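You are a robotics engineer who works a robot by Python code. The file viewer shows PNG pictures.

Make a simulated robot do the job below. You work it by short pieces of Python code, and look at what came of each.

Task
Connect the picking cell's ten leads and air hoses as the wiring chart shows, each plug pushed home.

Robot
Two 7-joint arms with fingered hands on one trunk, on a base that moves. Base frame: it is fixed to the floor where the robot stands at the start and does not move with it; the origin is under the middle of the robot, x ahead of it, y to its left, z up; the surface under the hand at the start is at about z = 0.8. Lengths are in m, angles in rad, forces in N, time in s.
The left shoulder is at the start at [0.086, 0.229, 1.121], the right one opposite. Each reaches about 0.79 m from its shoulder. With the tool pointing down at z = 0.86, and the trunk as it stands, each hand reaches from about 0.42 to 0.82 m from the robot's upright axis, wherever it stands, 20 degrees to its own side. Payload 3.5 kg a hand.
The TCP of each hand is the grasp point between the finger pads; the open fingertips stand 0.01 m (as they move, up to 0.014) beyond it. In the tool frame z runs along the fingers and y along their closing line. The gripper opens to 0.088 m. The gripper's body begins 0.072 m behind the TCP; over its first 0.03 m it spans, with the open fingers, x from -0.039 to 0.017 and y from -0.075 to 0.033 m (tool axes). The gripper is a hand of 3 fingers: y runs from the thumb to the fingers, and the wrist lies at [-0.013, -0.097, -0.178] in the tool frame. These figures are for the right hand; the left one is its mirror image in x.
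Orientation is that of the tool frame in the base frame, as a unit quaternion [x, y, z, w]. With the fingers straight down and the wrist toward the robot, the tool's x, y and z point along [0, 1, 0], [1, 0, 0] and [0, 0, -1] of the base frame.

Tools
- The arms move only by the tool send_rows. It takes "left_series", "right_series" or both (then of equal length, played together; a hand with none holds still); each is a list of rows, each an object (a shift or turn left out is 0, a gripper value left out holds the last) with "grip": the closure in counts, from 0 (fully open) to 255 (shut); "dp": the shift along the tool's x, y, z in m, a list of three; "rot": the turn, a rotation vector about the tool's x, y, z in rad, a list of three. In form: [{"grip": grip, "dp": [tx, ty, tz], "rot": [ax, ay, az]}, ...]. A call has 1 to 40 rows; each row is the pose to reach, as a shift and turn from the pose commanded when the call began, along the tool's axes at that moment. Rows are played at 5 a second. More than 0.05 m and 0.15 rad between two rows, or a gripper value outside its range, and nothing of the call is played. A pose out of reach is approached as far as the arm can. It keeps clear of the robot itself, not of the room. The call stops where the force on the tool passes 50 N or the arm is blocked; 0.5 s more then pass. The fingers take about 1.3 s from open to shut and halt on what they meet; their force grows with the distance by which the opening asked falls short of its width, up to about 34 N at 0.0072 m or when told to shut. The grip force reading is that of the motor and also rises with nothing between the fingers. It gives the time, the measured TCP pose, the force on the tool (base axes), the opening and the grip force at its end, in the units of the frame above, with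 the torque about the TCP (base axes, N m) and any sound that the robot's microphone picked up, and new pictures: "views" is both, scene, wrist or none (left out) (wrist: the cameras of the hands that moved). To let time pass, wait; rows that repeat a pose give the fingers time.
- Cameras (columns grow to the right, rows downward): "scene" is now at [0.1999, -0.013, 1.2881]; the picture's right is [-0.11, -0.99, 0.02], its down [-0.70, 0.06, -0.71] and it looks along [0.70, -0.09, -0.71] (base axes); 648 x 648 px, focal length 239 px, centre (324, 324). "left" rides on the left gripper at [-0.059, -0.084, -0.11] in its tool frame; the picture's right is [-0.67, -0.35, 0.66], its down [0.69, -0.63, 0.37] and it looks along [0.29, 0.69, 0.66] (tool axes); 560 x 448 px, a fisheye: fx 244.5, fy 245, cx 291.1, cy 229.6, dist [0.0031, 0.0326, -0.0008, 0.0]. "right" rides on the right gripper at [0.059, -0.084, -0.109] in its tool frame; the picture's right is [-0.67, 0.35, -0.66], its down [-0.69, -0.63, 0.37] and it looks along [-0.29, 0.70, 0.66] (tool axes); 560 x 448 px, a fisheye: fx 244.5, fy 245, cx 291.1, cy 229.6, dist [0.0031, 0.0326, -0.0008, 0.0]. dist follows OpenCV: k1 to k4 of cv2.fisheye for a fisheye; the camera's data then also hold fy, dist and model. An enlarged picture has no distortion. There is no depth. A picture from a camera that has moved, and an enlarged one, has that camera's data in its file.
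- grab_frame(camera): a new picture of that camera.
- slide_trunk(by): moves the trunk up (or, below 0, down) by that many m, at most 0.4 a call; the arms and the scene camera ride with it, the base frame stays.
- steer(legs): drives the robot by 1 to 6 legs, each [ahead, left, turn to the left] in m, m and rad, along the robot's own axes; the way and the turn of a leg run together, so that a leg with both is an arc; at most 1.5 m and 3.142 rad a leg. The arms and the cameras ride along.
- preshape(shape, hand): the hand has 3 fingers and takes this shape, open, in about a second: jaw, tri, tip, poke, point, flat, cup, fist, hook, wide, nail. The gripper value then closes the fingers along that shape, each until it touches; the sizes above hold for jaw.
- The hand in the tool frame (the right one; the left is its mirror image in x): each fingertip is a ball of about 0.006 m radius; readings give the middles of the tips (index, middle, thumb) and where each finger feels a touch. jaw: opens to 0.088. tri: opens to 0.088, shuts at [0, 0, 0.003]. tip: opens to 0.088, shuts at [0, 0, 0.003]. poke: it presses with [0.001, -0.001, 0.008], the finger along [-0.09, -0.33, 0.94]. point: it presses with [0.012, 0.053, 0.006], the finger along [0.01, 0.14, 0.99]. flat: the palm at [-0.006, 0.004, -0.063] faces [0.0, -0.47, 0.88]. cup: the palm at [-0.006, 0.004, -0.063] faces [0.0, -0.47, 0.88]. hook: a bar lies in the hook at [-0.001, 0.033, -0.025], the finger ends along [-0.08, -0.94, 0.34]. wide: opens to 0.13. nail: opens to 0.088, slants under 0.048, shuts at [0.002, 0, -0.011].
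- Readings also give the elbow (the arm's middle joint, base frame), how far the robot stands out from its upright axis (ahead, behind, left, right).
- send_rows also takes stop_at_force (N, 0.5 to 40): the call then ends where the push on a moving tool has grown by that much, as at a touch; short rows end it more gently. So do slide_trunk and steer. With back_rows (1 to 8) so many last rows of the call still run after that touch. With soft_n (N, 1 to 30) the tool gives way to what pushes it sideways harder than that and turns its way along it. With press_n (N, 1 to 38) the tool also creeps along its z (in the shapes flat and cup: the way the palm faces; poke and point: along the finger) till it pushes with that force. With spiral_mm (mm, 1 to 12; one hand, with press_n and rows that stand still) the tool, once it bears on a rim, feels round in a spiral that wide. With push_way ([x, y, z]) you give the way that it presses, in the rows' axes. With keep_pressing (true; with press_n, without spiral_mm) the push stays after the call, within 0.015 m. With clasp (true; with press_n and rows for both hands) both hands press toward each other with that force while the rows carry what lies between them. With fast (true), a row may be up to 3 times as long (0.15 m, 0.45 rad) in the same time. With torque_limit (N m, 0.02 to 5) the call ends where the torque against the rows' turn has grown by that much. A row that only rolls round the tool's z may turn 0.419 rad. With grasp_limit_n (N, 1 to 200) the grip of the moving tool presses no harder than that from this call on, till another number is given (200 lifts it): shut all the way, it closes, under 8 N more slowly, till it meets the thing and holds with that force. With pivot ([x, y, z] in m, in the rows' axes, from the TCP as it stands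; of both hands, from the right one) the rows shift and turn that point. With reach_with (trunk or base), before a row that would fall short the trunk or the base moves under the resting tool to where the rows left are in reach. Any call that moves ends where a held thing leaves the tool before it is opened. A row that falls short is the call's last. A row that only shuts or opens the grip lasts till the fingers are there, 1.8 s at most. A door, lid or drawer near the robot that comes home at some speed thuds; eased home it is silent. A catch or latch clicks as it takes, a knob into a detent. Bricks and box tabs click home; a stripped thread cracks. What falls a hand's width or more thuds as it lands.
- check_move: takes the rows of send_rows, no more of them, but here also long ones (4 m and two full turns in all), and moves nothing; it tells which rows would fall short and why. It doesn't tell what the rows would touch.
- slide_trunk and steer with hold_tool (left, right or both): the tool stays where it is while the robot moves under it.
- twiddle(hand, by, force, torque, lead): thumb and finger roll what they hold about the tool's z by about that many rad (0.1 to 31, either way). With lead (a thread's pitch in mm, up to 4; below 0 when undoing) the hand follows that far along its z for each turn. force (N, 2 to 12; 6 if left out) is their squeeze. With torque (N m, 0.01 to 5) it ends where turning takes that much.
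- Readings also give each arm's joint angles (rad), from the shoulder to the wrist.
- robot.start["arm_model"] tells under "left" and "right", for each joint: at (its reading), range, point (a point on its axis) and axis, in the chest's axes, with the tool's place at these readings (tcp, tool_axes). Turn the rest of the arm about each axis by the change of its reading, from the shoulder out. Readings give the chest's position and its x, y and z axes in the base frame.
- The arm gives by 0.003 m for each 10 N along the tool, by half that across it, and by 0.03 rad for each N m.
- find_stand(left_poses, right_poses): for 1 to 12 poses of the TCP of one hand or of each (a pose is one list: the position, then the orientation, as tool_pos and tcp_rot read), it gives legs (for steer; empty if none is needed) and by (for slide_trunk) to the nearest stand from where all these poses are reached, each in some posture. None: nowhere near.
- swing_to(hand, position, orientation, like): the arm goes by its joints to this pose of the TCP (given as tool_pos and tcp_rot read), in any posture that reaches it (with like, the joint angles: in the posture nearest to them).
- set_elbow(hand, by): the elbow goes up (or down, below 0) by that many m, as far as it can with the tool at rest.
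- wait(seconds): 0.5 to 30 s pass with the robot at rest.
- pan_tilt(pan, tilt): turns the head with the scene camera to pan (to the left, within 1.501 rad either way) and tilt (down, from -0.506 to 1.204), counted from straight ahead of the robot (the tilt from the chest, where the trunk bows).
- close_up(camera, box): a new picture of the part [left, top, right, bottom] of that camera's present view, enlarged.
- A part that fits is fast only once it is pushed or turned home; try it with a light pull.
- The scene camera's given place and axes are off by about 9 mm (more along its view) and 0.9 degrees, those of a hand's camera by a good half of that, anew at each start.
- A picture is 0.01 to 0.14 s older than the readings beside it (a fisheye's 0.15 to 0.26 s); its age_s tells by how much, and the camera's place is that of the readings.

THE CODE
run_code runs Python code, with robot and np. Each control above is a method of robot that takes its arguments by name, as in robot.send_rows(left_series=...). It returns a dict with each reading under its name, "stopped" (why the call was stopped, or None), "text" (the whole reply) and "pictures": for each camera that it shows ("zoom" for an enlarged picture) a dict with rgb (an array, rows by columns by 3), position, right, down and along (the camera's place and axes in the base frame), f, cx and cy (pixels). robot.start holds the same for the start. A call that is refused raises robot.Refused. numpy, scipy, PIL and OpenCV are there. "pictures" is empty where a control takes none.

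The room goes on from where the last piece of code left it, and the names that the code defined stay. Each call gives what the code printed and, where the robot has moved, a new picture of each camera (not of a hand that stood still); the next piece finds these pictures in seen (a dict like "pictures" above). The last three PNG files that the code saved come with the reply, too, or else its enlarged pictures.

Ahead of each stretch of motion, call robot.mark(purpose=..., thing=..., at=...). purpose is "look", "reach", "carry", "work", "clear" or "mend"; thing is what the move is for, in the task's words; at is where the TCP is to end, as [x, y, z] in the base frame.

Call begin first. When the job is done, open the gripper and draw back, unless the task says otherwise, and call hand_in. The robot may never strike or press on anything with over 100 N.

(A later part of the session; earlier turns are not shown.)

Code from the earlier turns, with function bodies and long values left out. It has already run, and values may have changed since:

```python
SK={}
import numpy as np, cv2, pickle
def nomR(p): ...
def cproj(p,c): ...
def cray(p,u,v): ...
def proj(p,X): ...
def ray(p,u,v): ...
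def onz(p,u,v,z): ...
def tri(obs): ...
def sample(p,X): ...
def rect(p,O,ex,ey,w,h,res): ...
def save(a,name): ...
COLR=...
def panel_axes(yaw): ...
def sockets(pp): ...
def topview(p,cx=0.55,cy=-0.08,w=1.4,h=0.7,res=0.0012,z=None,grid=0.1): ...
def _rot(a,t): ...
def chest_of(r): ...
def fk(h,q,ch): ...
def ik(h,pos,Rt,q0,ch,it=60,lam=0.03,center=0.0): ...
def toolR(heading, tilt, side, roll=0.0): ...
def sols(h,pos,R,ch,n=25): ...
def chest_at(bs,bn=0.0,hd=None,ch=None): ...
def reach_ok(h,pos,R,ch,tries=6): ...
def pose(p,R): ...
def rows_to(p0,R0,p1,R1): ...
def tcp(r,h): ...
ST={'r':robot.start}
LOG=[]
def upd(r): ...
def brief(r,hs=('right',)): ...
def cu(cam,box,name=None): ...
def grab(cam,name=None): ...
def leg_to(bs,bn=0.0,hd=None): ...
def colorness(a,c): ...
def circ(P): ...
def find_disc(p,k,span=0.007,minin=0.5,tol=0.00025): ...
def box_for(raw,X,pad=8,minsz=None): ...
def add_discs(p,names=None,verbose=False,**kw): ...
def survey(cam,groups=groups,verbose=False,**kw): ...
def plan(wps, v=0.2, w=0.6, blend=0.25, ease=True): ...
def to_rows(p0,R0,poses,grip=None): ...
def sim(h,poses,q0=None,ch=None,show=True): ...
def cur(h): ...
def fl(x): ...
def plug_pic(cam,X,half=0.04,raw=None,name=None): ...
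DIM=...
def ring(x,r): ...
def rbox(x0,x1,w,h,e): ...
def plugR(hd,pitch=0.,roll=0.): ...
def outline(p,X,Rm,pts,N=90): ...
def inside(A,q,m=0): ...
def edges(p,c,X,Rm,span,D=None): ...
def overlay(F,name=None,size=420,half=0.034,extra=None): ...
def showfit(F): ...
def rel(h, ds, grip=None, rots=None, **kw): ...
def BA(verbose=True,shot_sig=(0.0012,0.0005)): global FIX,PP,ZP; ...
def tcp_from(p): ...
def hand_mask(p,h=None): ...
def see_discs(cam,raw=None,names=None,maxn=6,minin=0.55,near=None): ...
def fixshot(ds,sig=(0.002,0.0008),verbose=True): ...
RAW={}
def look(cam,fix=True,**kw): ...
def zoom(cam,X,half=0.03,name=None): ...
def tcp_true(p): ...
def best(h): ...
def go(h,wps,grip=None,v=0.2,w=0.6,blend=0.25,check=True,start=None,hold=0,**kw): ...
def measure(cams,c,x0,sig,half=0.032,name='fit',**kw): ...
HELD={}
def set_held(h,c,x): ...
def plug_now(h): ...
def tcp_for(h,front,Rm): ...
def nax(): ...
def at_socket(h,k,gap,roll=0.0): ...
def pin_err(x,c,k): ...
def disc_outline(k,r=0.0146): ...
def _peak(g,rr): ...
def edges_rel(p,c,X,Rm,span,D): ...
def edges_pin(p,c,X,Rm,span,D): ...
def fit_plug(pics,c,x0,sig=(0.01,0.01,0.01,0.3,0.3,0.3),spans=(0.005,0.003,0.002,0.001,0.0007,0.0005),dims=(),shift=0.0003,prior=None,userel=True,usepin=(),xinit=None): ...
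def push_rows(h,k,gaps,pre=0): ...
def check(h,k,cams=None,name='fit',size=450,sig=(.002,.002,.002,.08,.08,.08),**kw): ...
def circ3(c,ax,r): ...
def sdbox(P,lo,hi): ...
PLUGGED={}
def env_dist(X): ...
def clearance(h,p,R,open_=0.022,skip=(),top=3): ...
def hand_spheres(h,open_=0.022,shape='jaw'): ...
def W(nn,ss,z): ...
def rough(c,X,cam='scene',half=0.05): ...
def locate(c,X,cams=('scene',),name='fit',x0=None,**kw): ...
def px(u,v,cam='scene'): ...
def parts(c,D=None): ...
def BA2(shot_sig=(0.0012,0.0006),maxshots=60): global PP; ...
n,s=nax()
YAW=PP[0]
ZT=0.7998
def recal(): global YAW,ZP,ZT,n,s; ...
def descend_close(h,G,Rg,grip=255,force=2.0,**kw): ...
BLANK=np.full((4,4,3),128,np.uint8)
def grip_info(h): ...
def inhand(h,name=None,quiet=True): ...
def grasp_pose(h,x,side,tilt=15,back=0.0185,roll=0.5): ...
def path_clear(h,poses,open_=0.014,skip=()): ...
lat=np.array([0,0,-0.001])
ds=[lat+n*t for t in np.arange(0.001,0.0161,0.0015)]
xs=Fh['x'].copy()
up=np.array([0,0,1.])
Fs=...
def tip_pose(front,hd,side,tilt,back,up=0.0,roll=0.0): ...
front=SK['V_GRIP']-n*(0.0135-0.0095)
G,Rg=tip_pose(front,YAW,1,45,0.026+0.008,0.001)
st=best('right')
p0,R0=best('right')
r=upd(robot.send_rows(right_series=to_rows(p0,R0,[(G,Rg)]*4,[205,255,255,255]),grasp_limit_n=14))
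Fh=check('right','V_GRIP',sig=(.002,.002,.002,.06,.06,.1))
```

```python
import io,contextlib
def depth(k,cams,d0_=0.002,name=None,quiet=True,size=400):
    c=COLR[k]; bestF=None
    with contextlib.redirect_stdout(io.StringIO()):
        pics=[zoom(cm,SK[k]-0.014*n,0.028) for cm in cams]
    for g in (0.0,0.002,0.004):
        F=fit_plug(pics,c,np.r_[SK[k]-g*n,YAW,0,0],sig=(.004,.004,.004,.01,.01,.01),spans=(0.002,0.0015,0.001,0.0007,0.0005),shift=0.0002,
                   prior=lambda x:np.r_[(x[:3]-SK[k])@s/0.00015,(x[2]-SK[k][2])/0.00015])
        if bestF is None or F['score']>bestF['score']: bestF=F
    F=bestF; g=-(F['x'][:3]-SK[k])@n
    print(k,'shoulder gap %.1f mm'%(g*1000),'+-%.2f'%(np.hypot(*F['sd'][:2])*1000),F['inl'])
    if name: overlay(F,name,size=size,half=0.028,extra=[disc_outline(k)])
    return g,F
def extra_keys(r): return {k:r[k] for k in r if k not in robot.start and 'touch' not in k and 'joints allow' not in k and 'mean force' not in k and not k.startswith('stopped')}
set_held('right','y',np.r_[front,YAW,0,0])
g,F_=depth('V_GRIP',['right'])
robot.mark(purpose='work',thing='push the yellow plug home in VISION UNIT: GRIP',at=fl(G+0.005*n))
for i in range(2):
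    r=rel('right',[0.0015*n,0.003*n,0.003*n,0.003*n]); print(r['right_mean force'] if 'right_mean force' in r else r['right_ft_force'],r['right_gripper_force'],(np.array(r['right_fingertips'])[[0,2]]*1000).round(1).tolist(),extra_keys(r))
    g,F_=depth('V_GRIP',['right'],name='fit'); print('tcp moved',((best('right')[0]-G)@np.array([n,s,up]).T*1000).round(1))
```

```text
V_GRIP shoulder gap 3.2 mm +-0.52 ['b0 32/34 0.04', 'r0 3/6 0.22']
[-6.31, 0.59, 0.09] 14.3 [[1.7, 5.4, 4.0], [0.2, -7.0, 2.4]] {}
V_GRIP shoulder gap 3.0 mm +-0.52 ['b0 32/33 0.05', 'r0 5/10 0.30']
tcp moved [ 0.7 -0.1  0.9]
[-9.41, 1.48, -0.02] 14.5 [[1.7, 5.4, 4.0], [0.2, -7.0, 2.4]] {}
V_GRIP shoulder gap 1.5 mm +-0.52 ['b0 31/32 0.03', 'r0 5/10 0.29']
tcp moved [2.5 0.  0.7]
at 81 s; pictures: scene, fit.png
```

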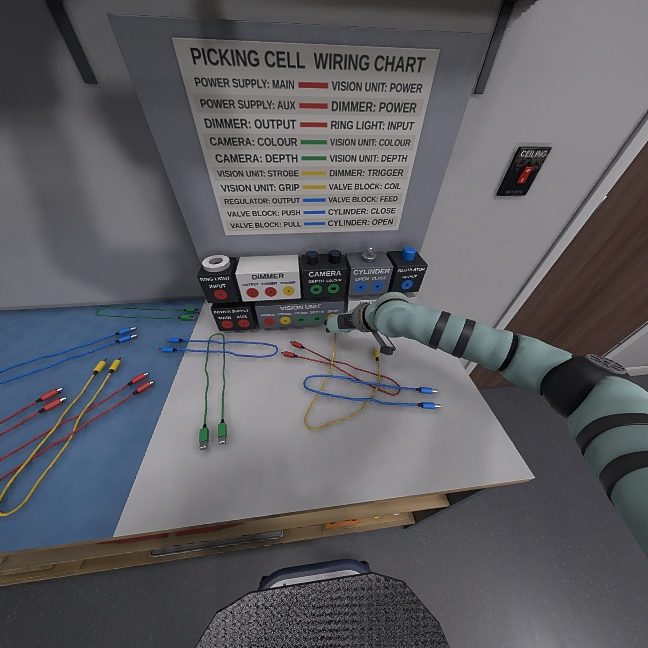

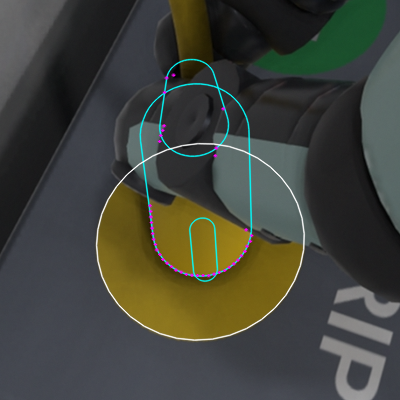

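```python
for i in range(2):
    r=rel('right',[0.0012*n,0.0025*n,0.0025*n,0.0025*n]); print(r['right_mean force'] if 'right_mean force' in r else r['right_ft_force'],r['right_gripper_force'],(np.array(r['right_fingertips'])[[0,2]]*1000).round(1).tolist(),extra_keys(r))
    g,F_=depth('V_GRIP',['right'],name='fit'); print('tcp moved',((best('right')[0]-G)@np.array([n,s,up]).T*1000).round(1))
```

```text
[-11.47, 1.39, 0.17] 14.0 [[1.7, 5.4, 4.0], [0.7, -6.8, 2.6]] {'heard': 'snap'}
V_GRIP shoulder gap -0.0 mm +-0.52 ['b0 33/34 0.03', 'r0 5/12 0.32']
tcp moved [ 4.9 -0.4  0.9]
[-14.23, 2.11, 0.25] 13.9 [[1.7, 5.4, 4.0], [0.7, -6.8, 2.6]] {}
V_GRIP shoulder gap 0.0 mm +-0.52 ['b0 31/32 0.03', 'r0 5/9 0.27']
tcp moved [5.6 0.  1.1]
at 83 s; pictures: scene, fit.png
```

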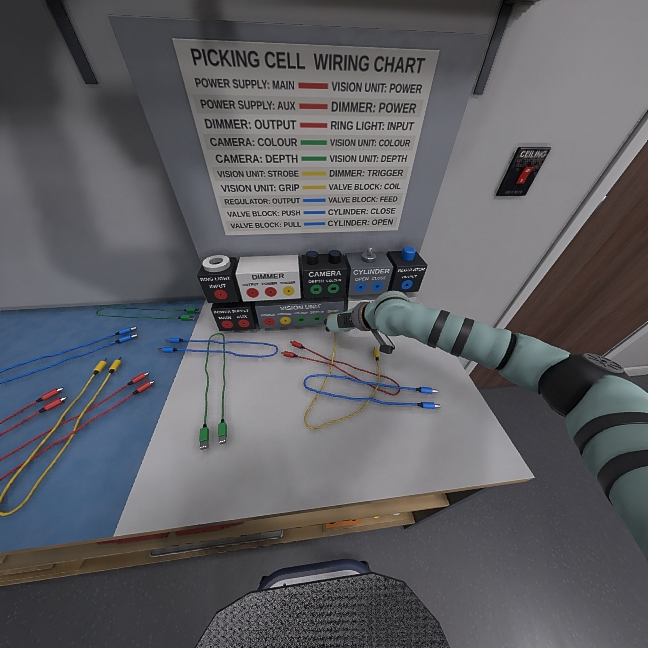

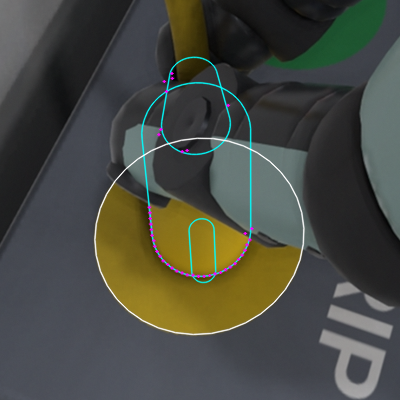

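```python
r=rel('right',[-0.003*n,-0.006*n,-0.0068*n,-0.0068*n,-0.0068*n]); print(r['right_mean force']); g,F_=depth('V_GRIP',['right'])
PLUGGED['V_GRIP']='Y2a'
Fb=locate('y',px(376,354),('scene',),name=None)
TILT=35
def pick_pose(x,side,tilt=None,back=0.0145):
    tilt=TILT if tilt is None else tilt
    G,Rg=tip_pose(np.r_[x[:2],ZT+0.0070],x[3],side,tilt,back); return G,Rg
G,Rg=pick_pose(Fb['x'],1); p0,R0=best('right')
robot.mark(purpose='clear',thing='yellow plug in VISION UNIT: GRIP',at=fl(p0+[0,0,0.025]-0.015*n))
st=(p0,R0)
r=rel('right',[0*n,0*n],grip=[200,190])
robot.mark(purpose='reach',thing='second plug of the yellow lead (VALVE BLOCK: COIL)',at=fl(G))
r=go('right',[(p0+[0,0,0.025]-0.012*n,R0),(G+[0,0,0.05],Rg),(G+[0,0,0.018],Rg)],grip=190,v=0.12,start=st,hold=2); brief(r)
Fb=locate('y',None,('right',),x0=Fb['x'],name='fit'); g,F_=depth('V_GRIP',['scene'])
```

```text
[-3.41, 0.22, -0.35]
V_GRIP shoulder gap 0.2 mm +-0.52 ['b0 32/34 0.02', 'r0 6/10 0.28']
fix s47 [ 0.   0.3 -0.1 -0.2 -0.  -0. ] ['D_TRIG', 'C_DEP', 'D_POW', 'D_OUT', 'V_COL', 'V_STR', 'V_DEP', 'V_POW'] rms 0.16
front [ 0.5231 -0.4888  0.8059] hd,pitch,roll [-13.5   0.2  -0. ] sd [0.58 0.46 0.62] [0.2 0.3 0. ] inl ['b0 77/77 0.06', 'r0 44/44 0.05'] sh [[-0.0, 0.1]]
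  n 0.594 s 0.400 hd rel -4.5
t 87.9 stopped: None 
right [0.5089, -0.4829, 0.8282] F [-0.7, -1.2, -0.2] T [0.04, 0.0, -0.03] w 0.0232 gf 0.0 q [1.077, 1.21, -1.04, 1.829, 1.518, -0.621, -0.705] elb [0.1559, -0.7108, 1.0366]
fix r49 [ 1.3  0.8  1.5 -0.6 -0.1 -0.1] ['PUSH', 'FEED', 'CLOSE', 'V_POW', 'AUX', 'D_POW', 'D_OUT', 'RING'] rms 0.21
front [ 0.5226 -0.489   0.8059] hd,pitch,roll [-13.7  -0.1  -0. ] sd [0.32 0.26 0.28] [0.2 0.2 0. ] inl ['b0 74/79 0.02', 'r0 47/47 0.05'] sh [[-0.0, -0.0]]
  n 0.593 s 0.401 hd rel -4.6
V_GRIP shoulder gap -0.2 mm +-0.42 ['b0 41/49 0.09', 'r0 42/42 0.05']
at 88 s; pictures: scene, right, fit.png
```

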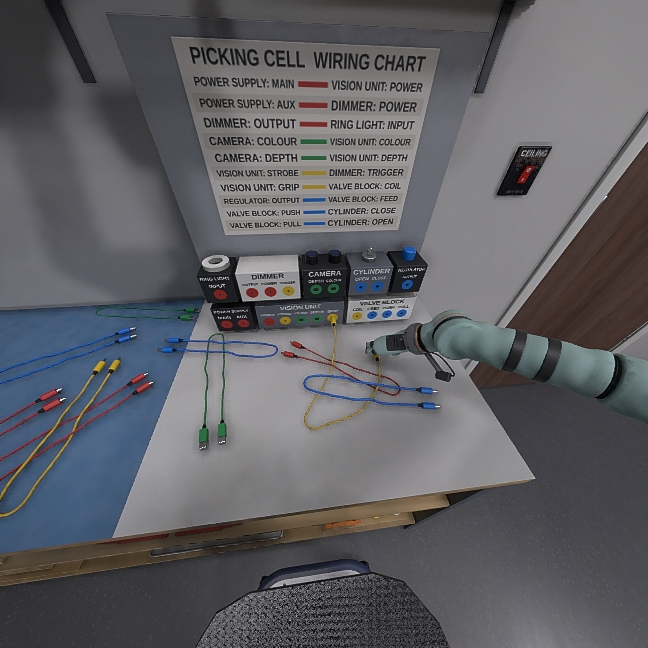

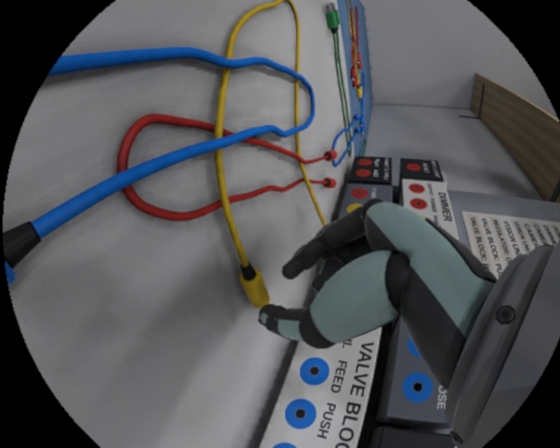

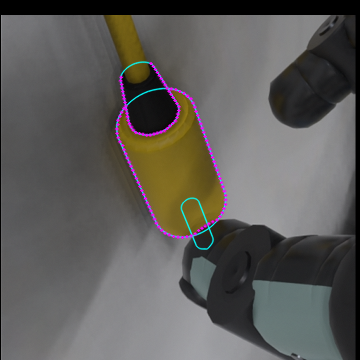

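```python
def down_close(h,G,Rg,limit=16,dz=0.0):
    p0,R0=best(h); poses=plan([(p0,R0),(G+[0,0,min(0.012,0.7*(p0[2]-G[2]))],Rg),(G+[0,0,dz],Rg)],v=0.04,blend=0.1)
    rows=to_rows(p0,R0,poses); rows+=[dict(rows[-1]),dict(rows[-1],grip=255),dict(rows[-1],grip=255)]
    r=upd(robot.send_rows(**{h+'_series':rows},grasp_limit_n=limit))
    return r
G,Rg=pick_pose(Fb['x'],1); print(G)
r=down_close('right',G,Rg); print(best('right')[0]-G)
set_held('right','y',Fb['x']); Fh=inhand('right','fit'); print((Fh['x']-Fb['x'])[:3]*1000,np.degrees((Fh['x']-Fb['x'])[3:])); grip_info('right')
```

```text
[ 0.5069 -0.4847  0.8092]
fix r50 [-1.1  0.3 -0.6 -0.2  0.7  0.9] ['PUSH', 'FEED', 'CLOSE', 'D_POW', 'D_OUT', 'V_POW', 'AUX', 'MAIN'] rms 0.24
[-0.0003  0.0002  0.0003]
[ 0.4159  0.6322 -0.2285] [-1.5718 -0.8737  0.    ]
gf 10.7 w 0.006 F [0.2, 0.7, 2.9]
   idx tip [-14.5  11.9   0.4] touch [-12.7  11.9  -3.9]
   mid tip [-35.4  -3.9  40. ] touch None
   th tip [-14.6 -11.3   1.3] touch [-14.   -6.2   1.3]
at 90 s; pictures: scene, right, fit.png
```

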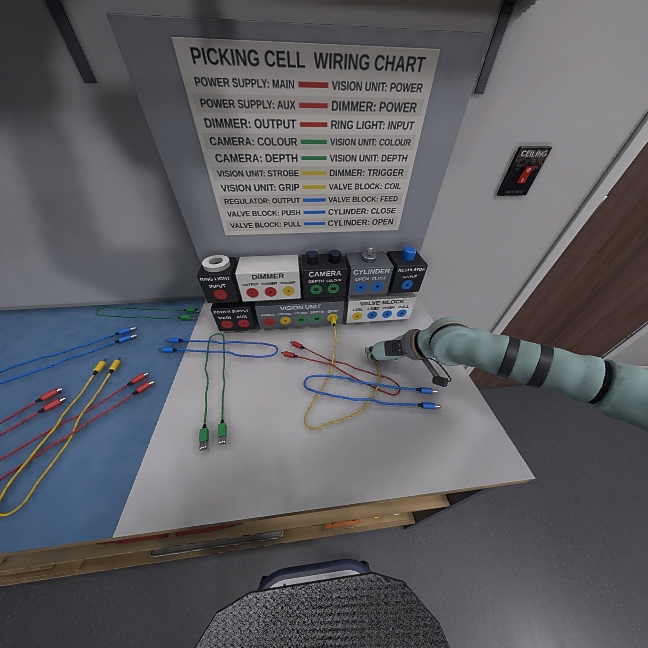

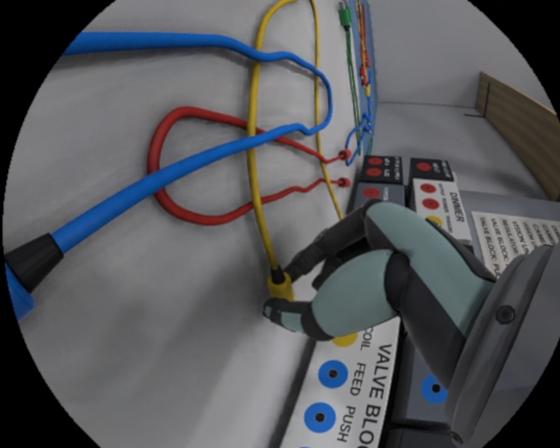

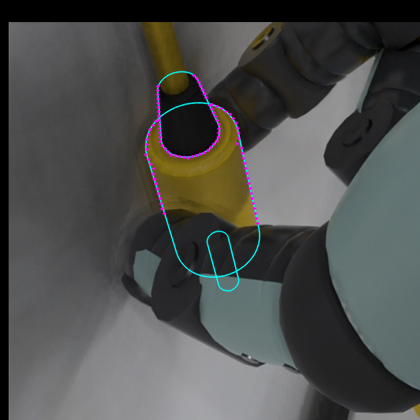

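```python
def carry(h,k,wps=None,gap=0.005,v=0.1,w=0.6,lift=0.035,roll=0.0,pre=0.03,dry=False,settle=2,hold=2,skip=()):
    p0,R0=best(h); pe,Re=at_socket(h,k,gap,roll)
    wp=[(p0+[0,0,0.001],R0),(p0+[0,0,lift],R0)]+list(wps or [])+[(pe-pre*n+[0,0,0.003],Re),(pe,Re)]
    poses=[wp[0]]*settle+plan(wp,v,w); print('rows',len(poses),'clear',path_clear(h,poses[6:],skip=skip),'home',clearance(h,*at_socket(h,k,-DIM[COLR[k]]['Lp'],roll),0.014,skip=skip,top=4))
    rows=to_rows(p0,R0,poses+[poses[-1]]*hold)
    assert len(rows)<=40,len(rows)
    c=robot.check_move(**{h+'_series':rows})
    if dry or 'every row is in reach' not in c['text']:
        print(c['text']); sim(h,poses); return None
    return upd(robot.send_rows(**{h+'_series':rows}))
_hs2=hand_spheres
def hand_spheres(h,open_=0.022,shape='tip'):
    nm,C,r=_hs2(h,open_,shape); C=C.copy(); m=1 if h=='right' else -1
    if shape=='tip':
        for i,a in enumerate(nm):
            if a=='mid': C[i]=[-0.007*m,-0.003,-0.040]
            if a in('idx',): C[i,0]=0.0005*m
            if a=='dip': C[i]=[0.001*m,C[i,1],C[i,2]] if C[i,0]*m>0 else [-0.009*m,0.008,-0.026]
            if a=='pip' and C[i,0]*m<0: C[i]=[-0.010*m,0.026,-0.028]
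    return nm,C,r
robot.mark(purpose='carry',thing='yellow plug to VALVE BLOCK: COIL',at=fl(at_socket('right','COIL',0.005)[0]))
r=carry('right','COIL'); brief(r)
Fh=check('right','COIL',cams=['right'],sig=(.003,.003,.003,.12,.12,.1)); set_held('right','y',Fh['x']); grip_info('right')
```

```text
rows 11 clear [(27, 'th', 'units'), (28, 'idx', 'units'), (30, 'pip', 'plug_V_GRIP'), (34, 'th2', 'units')] home [('th', 'units', 9), ('idx', 'units', 10), ('th2', 'units', 15), ('dip', 'units', 17)]
t 92.8 stopped: None 
right [0.5961, -0.4709, 0.8393] F [-0.3, 0.2, -0.5] T [-0.01, -0.03, 0.04] w 0.0092 gf 7.2 q [1.216, 0.948, -0.995, 1.384, 1.885, -0.806, -1.131] elb [0.2208, -0.6604, 1.0174]
fix r51 [ 0.7 -0.8 -0.6 -0.9 -0.6  0.8] ['PUSH', 'CLOSE', 'FEED', 'V_COL', 'D_TRIG', 'D_POW', 'D_OUT', 'RING'] rms 0.09
rigid : tip gap 4.5 right 0.2 up -1.3 mm; yaw 0.1 pitch -0.3 roll -0.3
front [ 0.6111 -0.4745  0.8361] hd,pitch,roll [-8.9  1.4 -0.3] sd [0.35 0.35 0.29] [0.5 0.4 0. ] inl ['b0 41/41 0.02', 'r0 44/44 0.05'] sh [[0.0, -0.0]]
seen  : tip gap 6.0 right 1.4 up -0.1 mm; yaw 0.1 pitch 1.4 roll -0.3
gf 7.2 w 0.0092 F [-0.3, 0.2, -0.5]
   idx tip [-14.2  11.    0.3] touch [-14.4   7.9   0.2]
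   mid tip [-37.6  -1.9  47.7] touch None
   th tip [-16.3 -10.2  -0.2] touch [-15.2  -6.6  -0.2]
at 93 s; pictures: scene, right, fit.png
```

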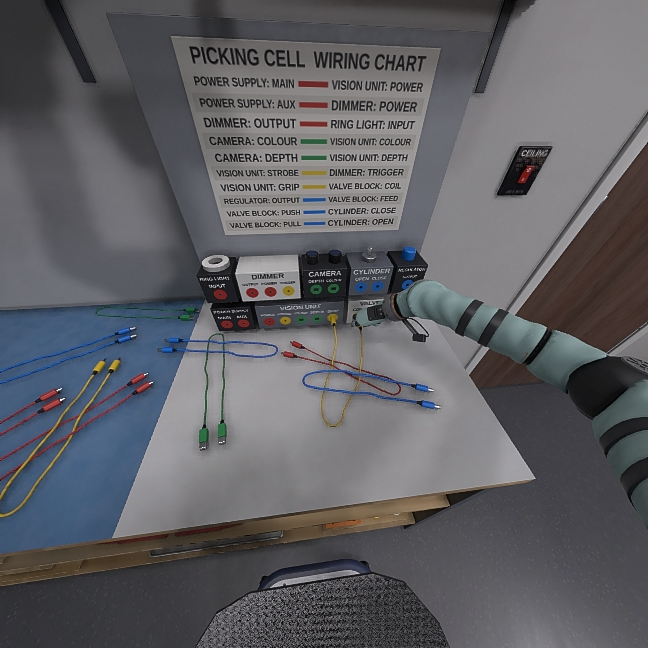

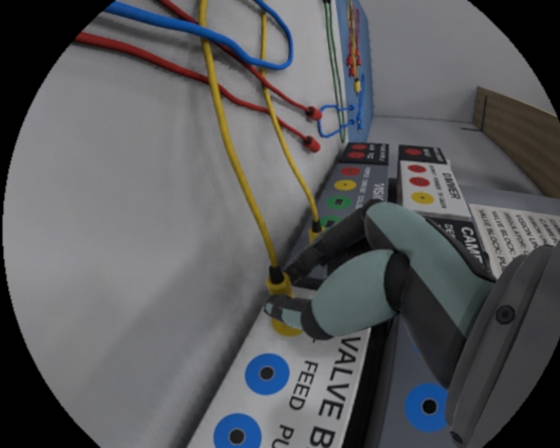

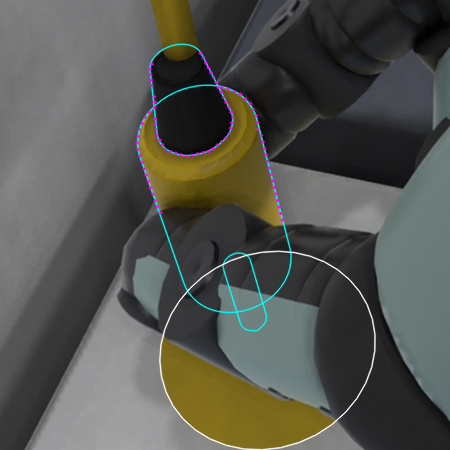

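```python
Fh2=check('right','COIL',cams=['right','scene'],sig=(.003,.003,.003,.12,.12,.1))
print(LOG[-2]['right_fingertips'],LOG[-2]['right_touch']); print(LOG[-1]['right_fingertips'],LOG[-1]['right_touch'])
```

```text
rigid : tip gap 6.0 right 1.4 up -0.1 mm; yaw 0.1 pitch 1.4 roll -0.3
fix s51 [ 0.1  0.2 -0.  -0.2 -0.1 -0. ] ['D_TRIG', 'C_DEP', 'D_POW', 'D_OUT', 'V_COL', 'V_STR', 'V_DEP', 'V_POW'] rms 0.15
front [ 0.6117 -0.4757  0.8368] hd,pitch,roll [-14.8   5.5  -0.3] sd [0.25 0.24 0.25] [0.4 0.3 0. ] inl ['b0 39/39 0.05', 'r0 26/38 0.17', 'b1 14/17 0.17', 'r1 44/44 0.08'] sh [[0.1, 0.3], [-0.2, 0.2]]
seen  : tip gap 5.4 right 3.9 up 1.6 mm; yaw -5.8 pitch 5.5 roll -0.3
[[-0.0003, 0.0124, 0.0041], [-0.0065, -0.003, -0.0404], [-0.0003, -0.0108, 0.0031]] [[0.0008, 0.0123, 0.0087], None, [-0.0009, -0.0058, 0.0035]]
[[0.0005, 0.0102, 0.0032], [-0.0068, -0.0022, -0.0493], [0.0029, -0.0109, 0.0021]] [[0.0008, 0.0071, 0.0031], None, [0.0019, -0.0073, 0.0028]]
at 93 s; pictures: fit.png
```

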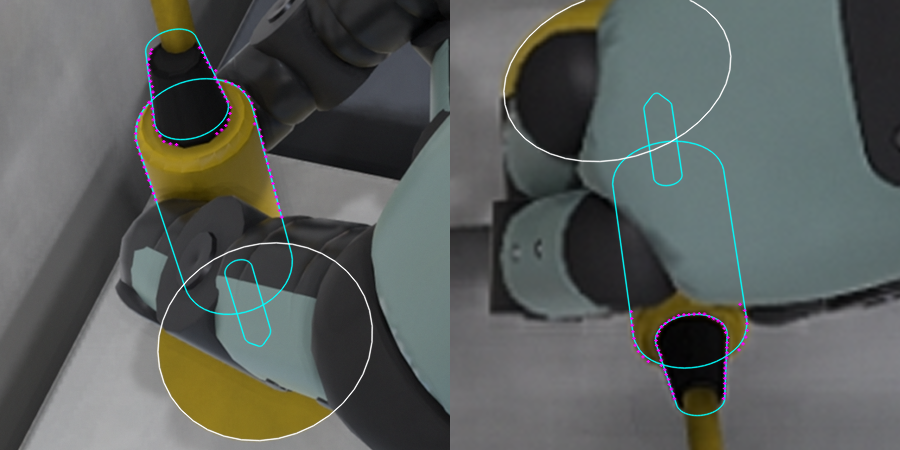

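```python
def quiet(f,*a,**k):
    with contextlib.redirect_stdout(io.StringIO()): return f(*a,**k)
def fit_multi(p,c,x0,sig=(.003,.003,.003,.15,.15,.1),piv=0.0145,dy=(0,-0.1,0.1),dp=(0,)):
    bestF=None
    for a_ in dy:
      for b_ in dp:
        xi=np.array(x0); c0=xi[:3]-piv*plugR(*xi[3:])[:,0]; xi[3]+=a_; xi[4]+=b_; xi[:3]=c0+piv*plugR(*xi[3:])[:,0]
        F=fit_plug(p if isinstance(p,list) else [p],c,x0,sig=sig,spans=(0.003,0.002,0.002,0.001,0.0007,0.0005),xinit=xi,shift=0.0002)
        if bestF is None or F['score']>bestF['score']: bestF=F
    return bestF
def sample_state(h,k,scene=True):
    x0=quiet(plug_now,h); c=HELD[h]['c']; r=ST['r']
    F=fit_multi(quiet(zoom,h,x0[:3]-0.011*n,0.028),c,x0); out='%.1f W %s age %.2f'%(r['clock'],pin_err(F['x'],c,k)[4:-9],F['pics'][0]['age_s'])
    if scene:
        c0=F['x'][:3]-0.0145*plugR(*F['x'][3:])[:,0]
        p=quiet(zoom,'scene',x0[:3]-0.011*n,0.028)
        Fs=fit_plug([p],c,F['x'],sig=(.004,.004,.004,.15,.15,.1),spans=(0.003,0.002,0.002,0.001,0.0007,0.0005),shift=0.0002,prior=lambda x:(x[:3]-0.0145*plugR(*x[3:])[:,0]-c0)/0.0004)
        out+=' | S yaw %.1f pitch %.1f age %.2f'%(np.degrees(Fs['x'][3]-YAW),np.degrees(Fs['x'][4]),p['age_s'])
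    print(out,'| gf',r[h+'_gripper_force'],(np.array(r[h+'_fingertips'])*1000).round(1).tolist()); return F
sample_state('right','COIL')
for i in range(4):
    r=upd(robot.wait(seconds=0.5)); F_=sample_state('right','COIL')
save(BLANK,'b')
```

```text
92.8 W gap 6.0 right 1.5 up -0.0 mm; yaw 0.1 pitch 1.4  age 0.26 | S yaw -7.2 pitch 1.3 age 0.04 | gf 7.2 [[0.5, 10.2, 3.2], [-6.8, -2.2, -49.3], [2.9, -10.9, 2.1]]
93.3 W gap 6.8 right 4.4 up -0.4 mm; yaw -5.9 pitch 1.7  age 0.23 | S yaw -6.5 pitch 0.8 age 0.01 | gf 7.4 [[0.5, 10.2, 3.2], [-6.8, -2.2, -49.3], [2.0, -11.0, 1.7]]
93.8 W gap 6.8 right 4.5 up -0.4 mm; yaw -5.9 pitch 1.7  age 0.24 | S yaw -6.4 pitch 0.6 age 0.02 | gf 7.3 [[0.5, 10.2, 3.2], [-6.8, -2.2, -49.3], [2.0, -11.0, 1.7]]
94.3 W gap 6.4 right 3.3 up 0.2 mm; yaw -3.8 pitch 2.4  age 0.25 | S yaw -4.2 pitch 1.0 age 0.03 | gf 7.8 [[0.8, 10.9, 3.0], [-6.8, -2.2, -49.3], [1.2, -10.9, 2.1]]
94.8 W gap 6.4 right 3.2 up 0.3 mm; yaw -3.6 pitch 2.5  age 0.26 | S yaw -4.2 pitch 1.1 age 0.04 | gf 7.4 [[0.8, 10.9, 3.0], [-6.8, -2.2, -49.3], [1.2, -10.9, 2.1]]
at 95 s; pictures: scene
```

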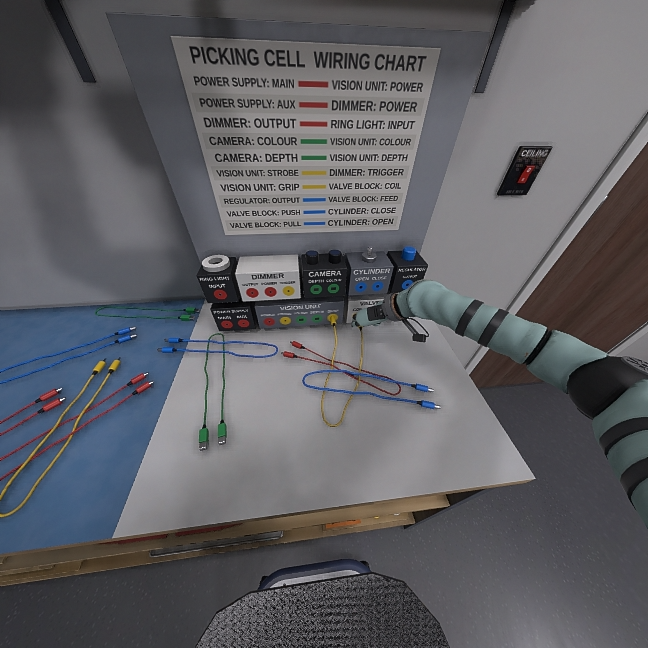

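```python
def tip_err(x,c,k):
    d=x[:3]+DIM[c]['Lp']*plugR(*x[3:6])[:,0]-SK[k]; return np.array([-d@n,d@s,d[2]])
def sense(h,k,name='fit',scene=True):
    c=HELD[h]['c']; x0=quiet(plug_now,h)
    F=fit_multi(quiet(zoom,h,x0[:3]-0.011*n,0.028),c,x0); out='W '+pin_err(F['x'],c,k)+' '+str(F['inl'])
    T=[overlay(F,size=380,half=0.028,extra=[disc_outline(k)])]; x=F['x']
    if scene:
        c0=x[:3]-0.0145*plugR(*x[3:])[:,0]; p=quiet(zoom,'scene',x0[:3]-0.011*n,0.028)
        try:
            Fs=fit_plug([p],c,x,sig=(.004,.004,.004,.15,.03,.02),spans=(0.003,0.002,0.002,0.001,0.0007,0.0005),shift=0.0002,prior=lambda y:(y[:3]-0.0145*plugR(*y[3:])[:,0]-c0)/0.0004)
            out+='\nS '+pin_err(Fs['x'],c,k)+' '+str(Fs['inl']); T.append(overlay(Fs,size=380,half=0.028,extra=[disc_outline(k)])); F['S']=Fs
        except Exception as e: out+='\nS failed'
    quiet(set_held,h,c,x); r=ST['r']
    print(out); print('F',r.get(h+'_mean force',r[h+'_ft_force']),'gf',r[h+'_gripper_force'],'tips',(np.array(r[h+'_fingertips'])[[0,2]]*1000).round(1).tolist(),extra_keys(r))
    if name: save(np.hstack(T),name)
    return F
def axial(h,k,gaps,roll=0.0,**kw):
    p0,R0=best(h); return upd(robot.send_rows(**{h+'_series':[rows_to(p0,R0,*at_socket(h,k,g,roll)) for g in gaps]},**kw))
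set_held('right','y',F_['x'])
robot.mark(purpose='work',thing='push the yellow plug into VALVE BLOCK: COIL',at=fl(at_socket('right','COIL',-0.0135)[0]))
r=axial('right','COIL',[0.004,0.0015,0.0015,0.0015])
Fh=sense('right','COIL')
```

```text
W tip gap 1.6 right 0.3 up 0.4 mm; yaw -0.1 pitch 0.7 roll 0.0 ['b0 38/39 0.02', 'r0 45/45 0.05']
S tip gap 1.2 right -1.1 up 0.0 mm; yaw 1.2 pitch -0.1 roll 0.0 ['b0 21/25 0.14', 'r0 43/43 0.04']
F [0.04, -0.13, -0.37] gf 7.2 tips [[0.8, 10.9, 3.0], [1.2, -10.9, 2.1]] {}
at 96 s; pictures: scene, right, fit.png
```

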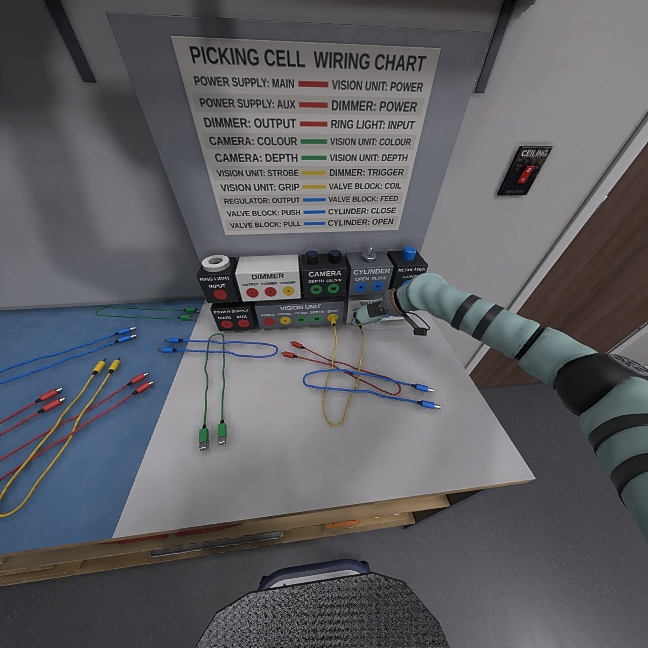

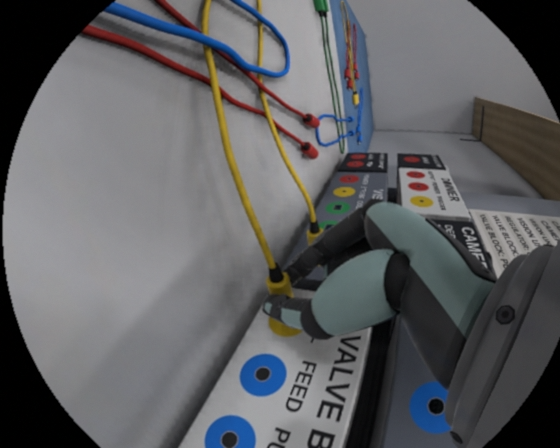

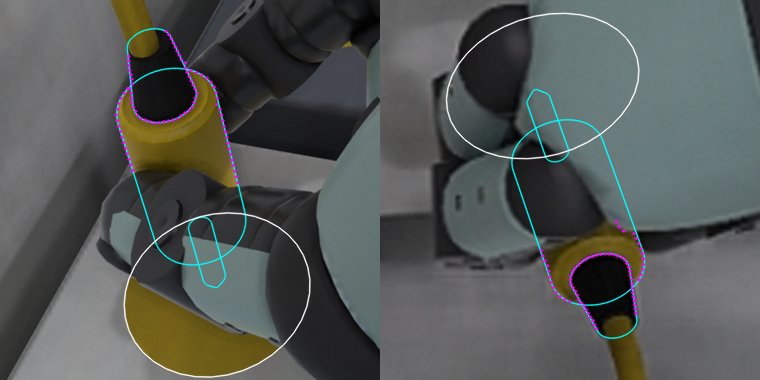

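```python
lat=np.array([0,0,-0.0003])
r=rel('right',[lat+0.002*n,lat+0.0042*n,lat+0.0055*n,lat+0.0055*n,lat+0.0055*n])
Fh=sense('right','COIL')
```

```text
W tip gap -2.4 right 0.8 up 0.7 mm; yaw -0.2 pitch 1.7 roll 0.0 ['b0 41/41 0.02', 'r0 44/45 0.06']
S tip gap -3.0 right 0.5 up -0.2 mm; yaw -2.3 pitch -0.2 roll 0.0 ['b0 24/29 0.08', 'r0 42/43 0.05']
F [-2.36, -0.5, -0.06] gf 15.3 tips [[0.3, 10.1, 2.6], [0.3, -10.3, 2.4]] {}
at 97 s; pictures: scene, right, fit.png
```

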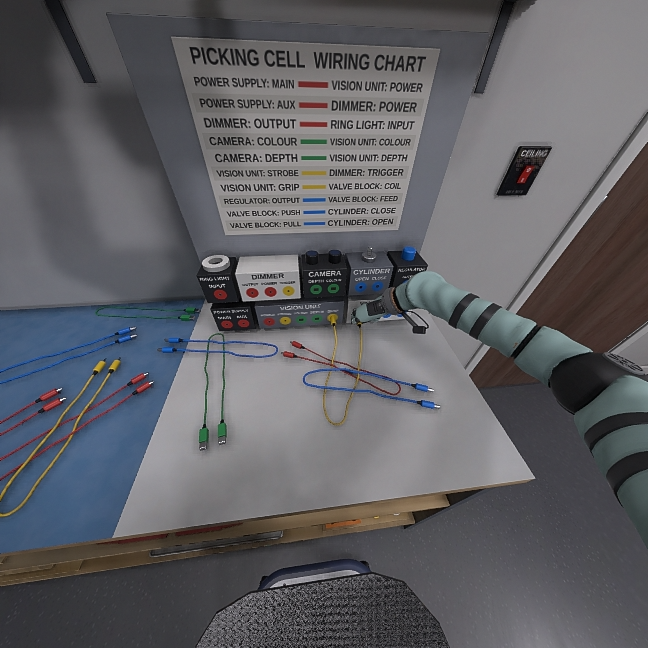

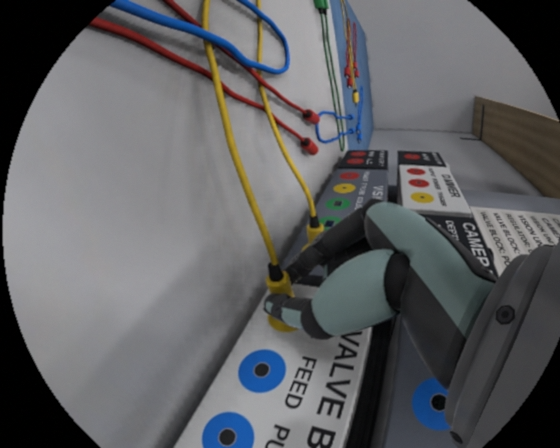

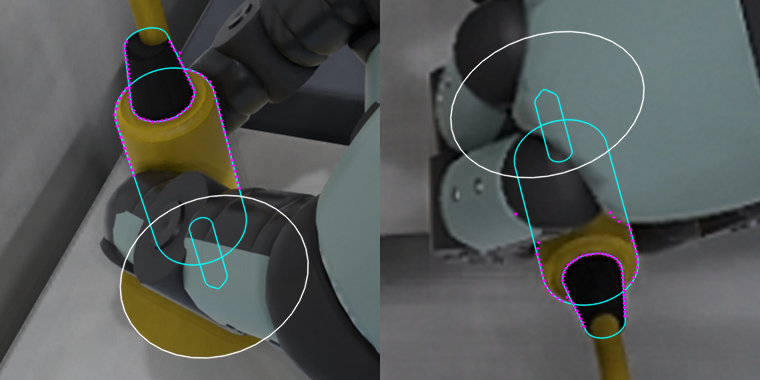

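```python
ds=[n*t for t in np.r_[0.0,np.arange(0.003,0.0121,0.003),np.arange(0.014,0.0221,0.002)]]
r=rel('right',ds,stop_at_force=12,grasp_limit_n=26); print(r['stopped'])
Fh=sense('right','COIL'); grip_info('right')
```

```text
stopped in row 8 (right hand): the force on the tool changed by as much as was asked; the commanded pose now lies on the row's line, as far along as the tool got
W tip gap -12.4 right 1.0 up 0.8 mm; yaw -2.0 pitch 0.7 roll -0.0 ['b0 34/36 0.02', 'r0 44/44 0.06']
S tip gap -12.6 right 0.3 up 0.1 mm; yaw -1.9 pitch -0.4 roll -0.0 ['b0 23/33 0.07', 'r0 43/43 0.03']
F [-6.5, 0.1, 0.3] gf 26.0 tips [[0.3, 10.1, 2.6], [0.8, -8.8, 2.2]] {'heard': 'snap'}
gf 26.0 w 0.008 F [-6.5, 0.1, 0.3]
   idx tip [-13.5  10.3   0.7] touch [-13.9   8.3   0.4]
   mid tip [-33.9  -4.8  48.2] touch None
   th tip [-11.8  -8.5   0.7] touch [-12.6  -5.7   0.6]
at 100 s; pictures: scene, right, fit.png
```

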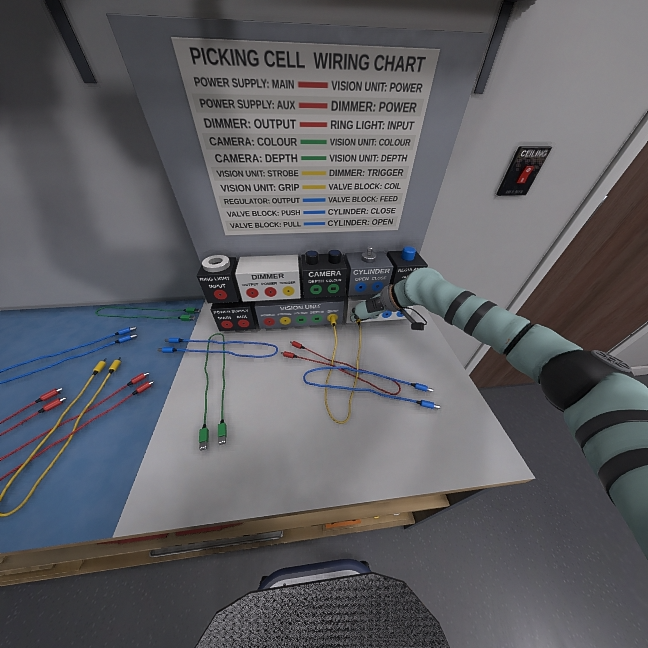

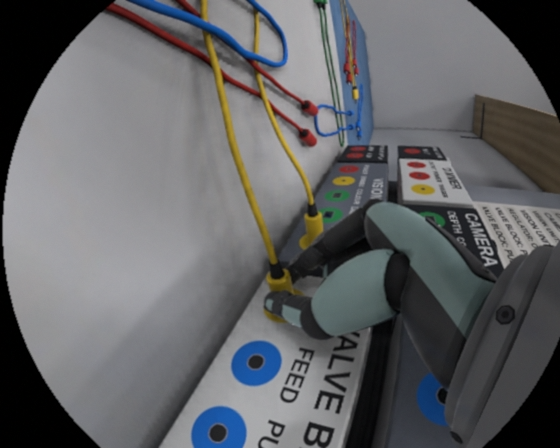

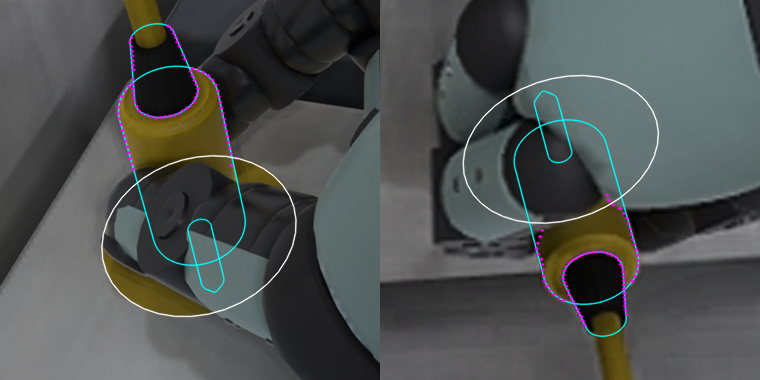

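```python
g,F_=depth('COIL',['right']); g,F_=depth('COIL',['right','scene']); g,F1=depth('V_GRIP',['right','scene'],name='fit')
PLUGGED['COIL']='Y2b'
raw=RAW['scene']; p=cu('scene',[270,290,470,440],'view')
```

```text
COIL shoulder gap 0.9 mm +-0.31 ['b0 35/37 0.05', 'r0 48/48 0.07']
COIL shoulder gap 0.5 mm +-0.24 ['b0 34/36 0.06', 'r0 47/47 0.06', 'b1 25/33 0.08', 'r1 43/43 0.06']
V_GRIP shoulder gap 0.2 mm +-0.22 ['b0 55/55 0.07', 'r0 43/43 0.02', 'b1 33/51 0.08', 'r1 42/42 0.05']
at 100 s; pictures: fit.png, view.png
```

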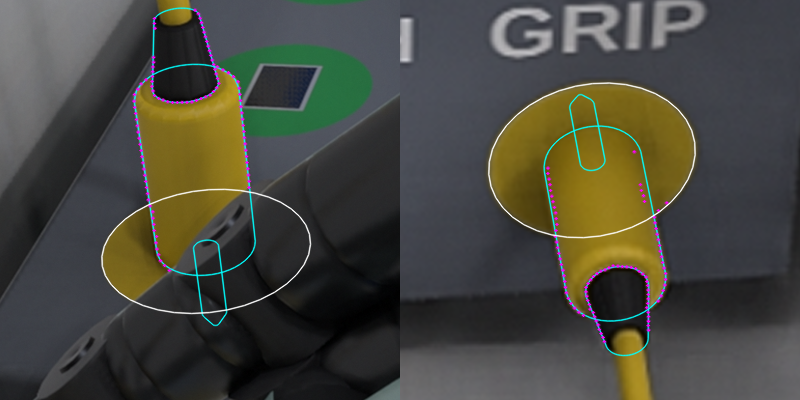

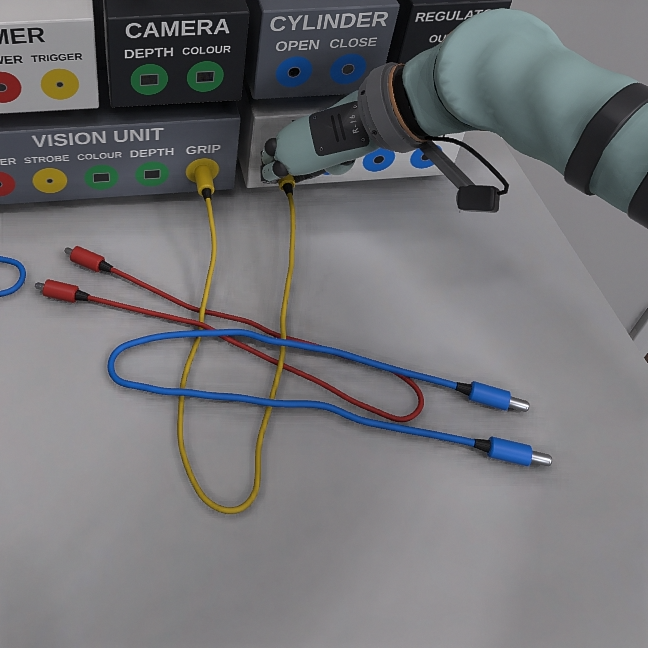

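```python
r=rel('right',[0.003*n,0.0055*n,0.0055*n,0.0055*n]); print(r['right_mean force'],extra_keys(r)); g,F_=depth('COIL',['right']); g,F_=depth('COIL',['right','scene'])
r=rel('right',[-0.004*n,-0.008*n,-0.0105*n,-0.0105*n,-0.0105*n]); print(r['right_mean force'],extra_keys(r)); g,FC=depth('COIL',['right']); g,F_=depth('COIL',['right','scene'])
FB=locate('b',px(421,390),('left','scene'),name='fit',dims=('R','L','e','ef','r1','r2','Lr'),shift=0.0003); print({k:round(float(v),5) for k,v in FB['D'].items()})
```

```text
[-17.52, 0.52, 0.31] {}
COIL shoulder gap 0.8 mm +-0.30 ['b0 35/38 0.04', 'r0 47/47 0.07']
COIL shoulder gap 0.4 mm +-0.24 ['b0 36/38 0.05', 'r0 46/46 0.06', 'b1 27/37 0.08', 'r1 43/43 0.05']
[4.76, -2.71, 2.02] {}
COIL shoulder gap 1.0 mm +-0.31 ['b0 35/36 0.05', 'r0 44/44 0.09']
COIL shoulder gap 0.7 mm +-0.24 ['b0 36/36 0.05', 'r0 44/44 0.07', 'b1 20/33 0.08', 'r1 43/43 0.05']
fix l60 [ 2.  -0.8 -0.3 -0.7  0.   0.9] ['C_DEP', 'C_COL', 'D_TRIG', 'OPEN', 'D_POW', 'V_DEP', 'V_GRIP', 'V_COL', 'V_STR', 'V_POW'] rms 0.27
front [ 0.3863 -0.5565  0.8062] hd,pitch,roll [-124.9   -0.2   -0. ] sd [0.25 0.37 0.59] [0.3 0.5 0. ] inl ['b0 78/79 0.13', 'r0 44/45 0.09', 'b1 79/79 0.04', 'r1 47/47 0.05'] sh [[-0.1, -0.1], [0.0, 0.2]]
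  n 0.469 s 0.489 hd rel -115.8
{'R': 0.00676, 'L': 0.02602, 'rp': 0.004, 'Lp': 0.014, 'e': 0.0016, 'r1': 0.00432, 'r2': 0.00298, 'Lr': 0.0098, 'ef': 0.00054, 'tp': 0.002}
at 102 s; pictures: scene, fit.png
```

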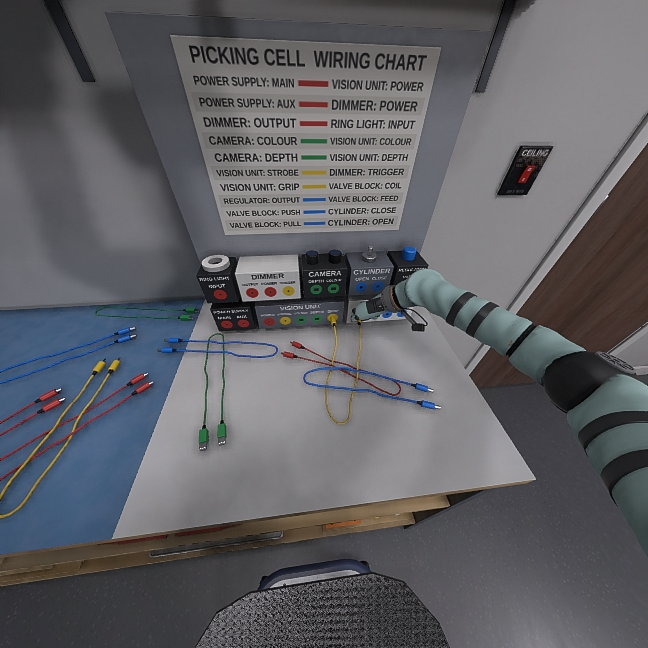

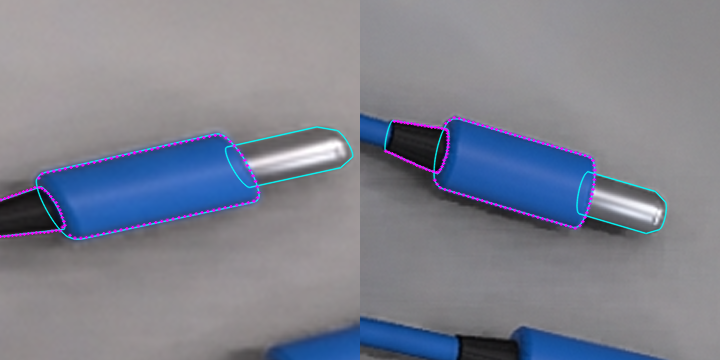

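```python
for c in 'yrb': DIM[c].update(R=0.00695,L=0.0262,r1=0.00437,r2=0.00292,Lr=0.0099)
DIM['g'].update(L=0.0262,r1=0.00437,r2=0.00292,Lr=0.0099)
print(pin_err(fit_multi(Fh['pics'][0],'y',Fh['x'],dy=(0,))['x'],'y','COIL'),pin_err(fit_multi(FC['pics'][0],'y',Fh['x'],dy=(0,))['x'],'y','COIL'))
def release_and_go(h,k,wps,thing,at,v=0.15,w=0.65,back=0.012,upz=0.028,dry=False,grip=190):
    p0,R0=best(h); out=(p0+[0,0,upz]-back*n,R0)
    poses=plan([(p0,R0),out]+list(wps),v,w)
    print('rows',len(poses),'clear',path_clear(h,poses[3:],0.022,skip=('plug_'+k,) if k else ()))
    rows=to_rows(p0,R0,poses+[poses[-1]]*2,grip); assert len(rows)<=40
    c=robot.check_move(**{h+'_series':rows})
    if dry or 'every row is in reach' not in c['text']:
        print(c['text']); sim(h,poses); return None
    if k:
        robot.mark(purpose='clear',thing='plug in its socket',at=fl(out[0]))
        upd(robot.send_rows(**{h+'_series':[{'grip':grip}]}))
    robot.mark(purpose='reach',thing=thing,at=fl(at))
    return upd(robot.send_rows(**{h+'_series':rows}))
G,Rg=pick_pose(FB['x'],1); print(clearance('right',G,Rg))
Rmid=toolR(YAW-np.radians(50),np.radians(35),1)
r=release_and_go('right','COIL',[(W(0.56,0.43,0.89),Rmid),(G+[0,0,0.05],Rg),(G+[0,0,0.018],Rg)],'first end of the blue hose (VALVE BLOCK: PULL)',G); brief(r)
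FB=locate('b',None,('right',),x0=FB['x'],name='fit')
```

```text
tip gap -13.4 right 0.3 up 0.3 mm; yaw -2.1 pitch 0.7 roll -0.0 tip gap -13.4 right 0.2 up 0.4 mm; yaw -1.7 pitch 1.5 roll -0.0
[('pip', 'table', 19), ('th3', 'table', 28), ('mcp', 'table', 40)]
rows 21 clear [(37, 'pip', 'table'), (46, 'idx', 'units'), (46, 'th3', 'table'), (50, 'th', 'units')]
t 108.8 stopped: None 
right [0.3942, -0.5437, 0.8294] F [-0.1, -0.2, 0.3] T [0.01, -0.03, 0.02] w 0.0223 gf 0.0 q [1.546, 0.998, -1.593, 2.019, 1.82, -2.447, 2.569] elb [0.2461, -0.6476, 1.0888]
fix r62 [-1.4  0.1 -0.3 -0.2  0.5  0.3] ['FEED', 'OPEN', 'CLOSE', 'REG', 'PUSH', 'PULL'] rms 0.09
front [ 0.3862 -0.5569  0.8061] hd,pitch,roll [-125.2   -0.2   -0. ] sd [0.29 0.29 0.28] [0.2 0.2 0. ] inl ['b0 79/79 0.01', 'r0 42/42 0.06'] sh [[-0.0, -0.0]]
  n 0.469 s 0.489 hd rel -116.1
at 109 s; pictures: scene, right, fit.png
```

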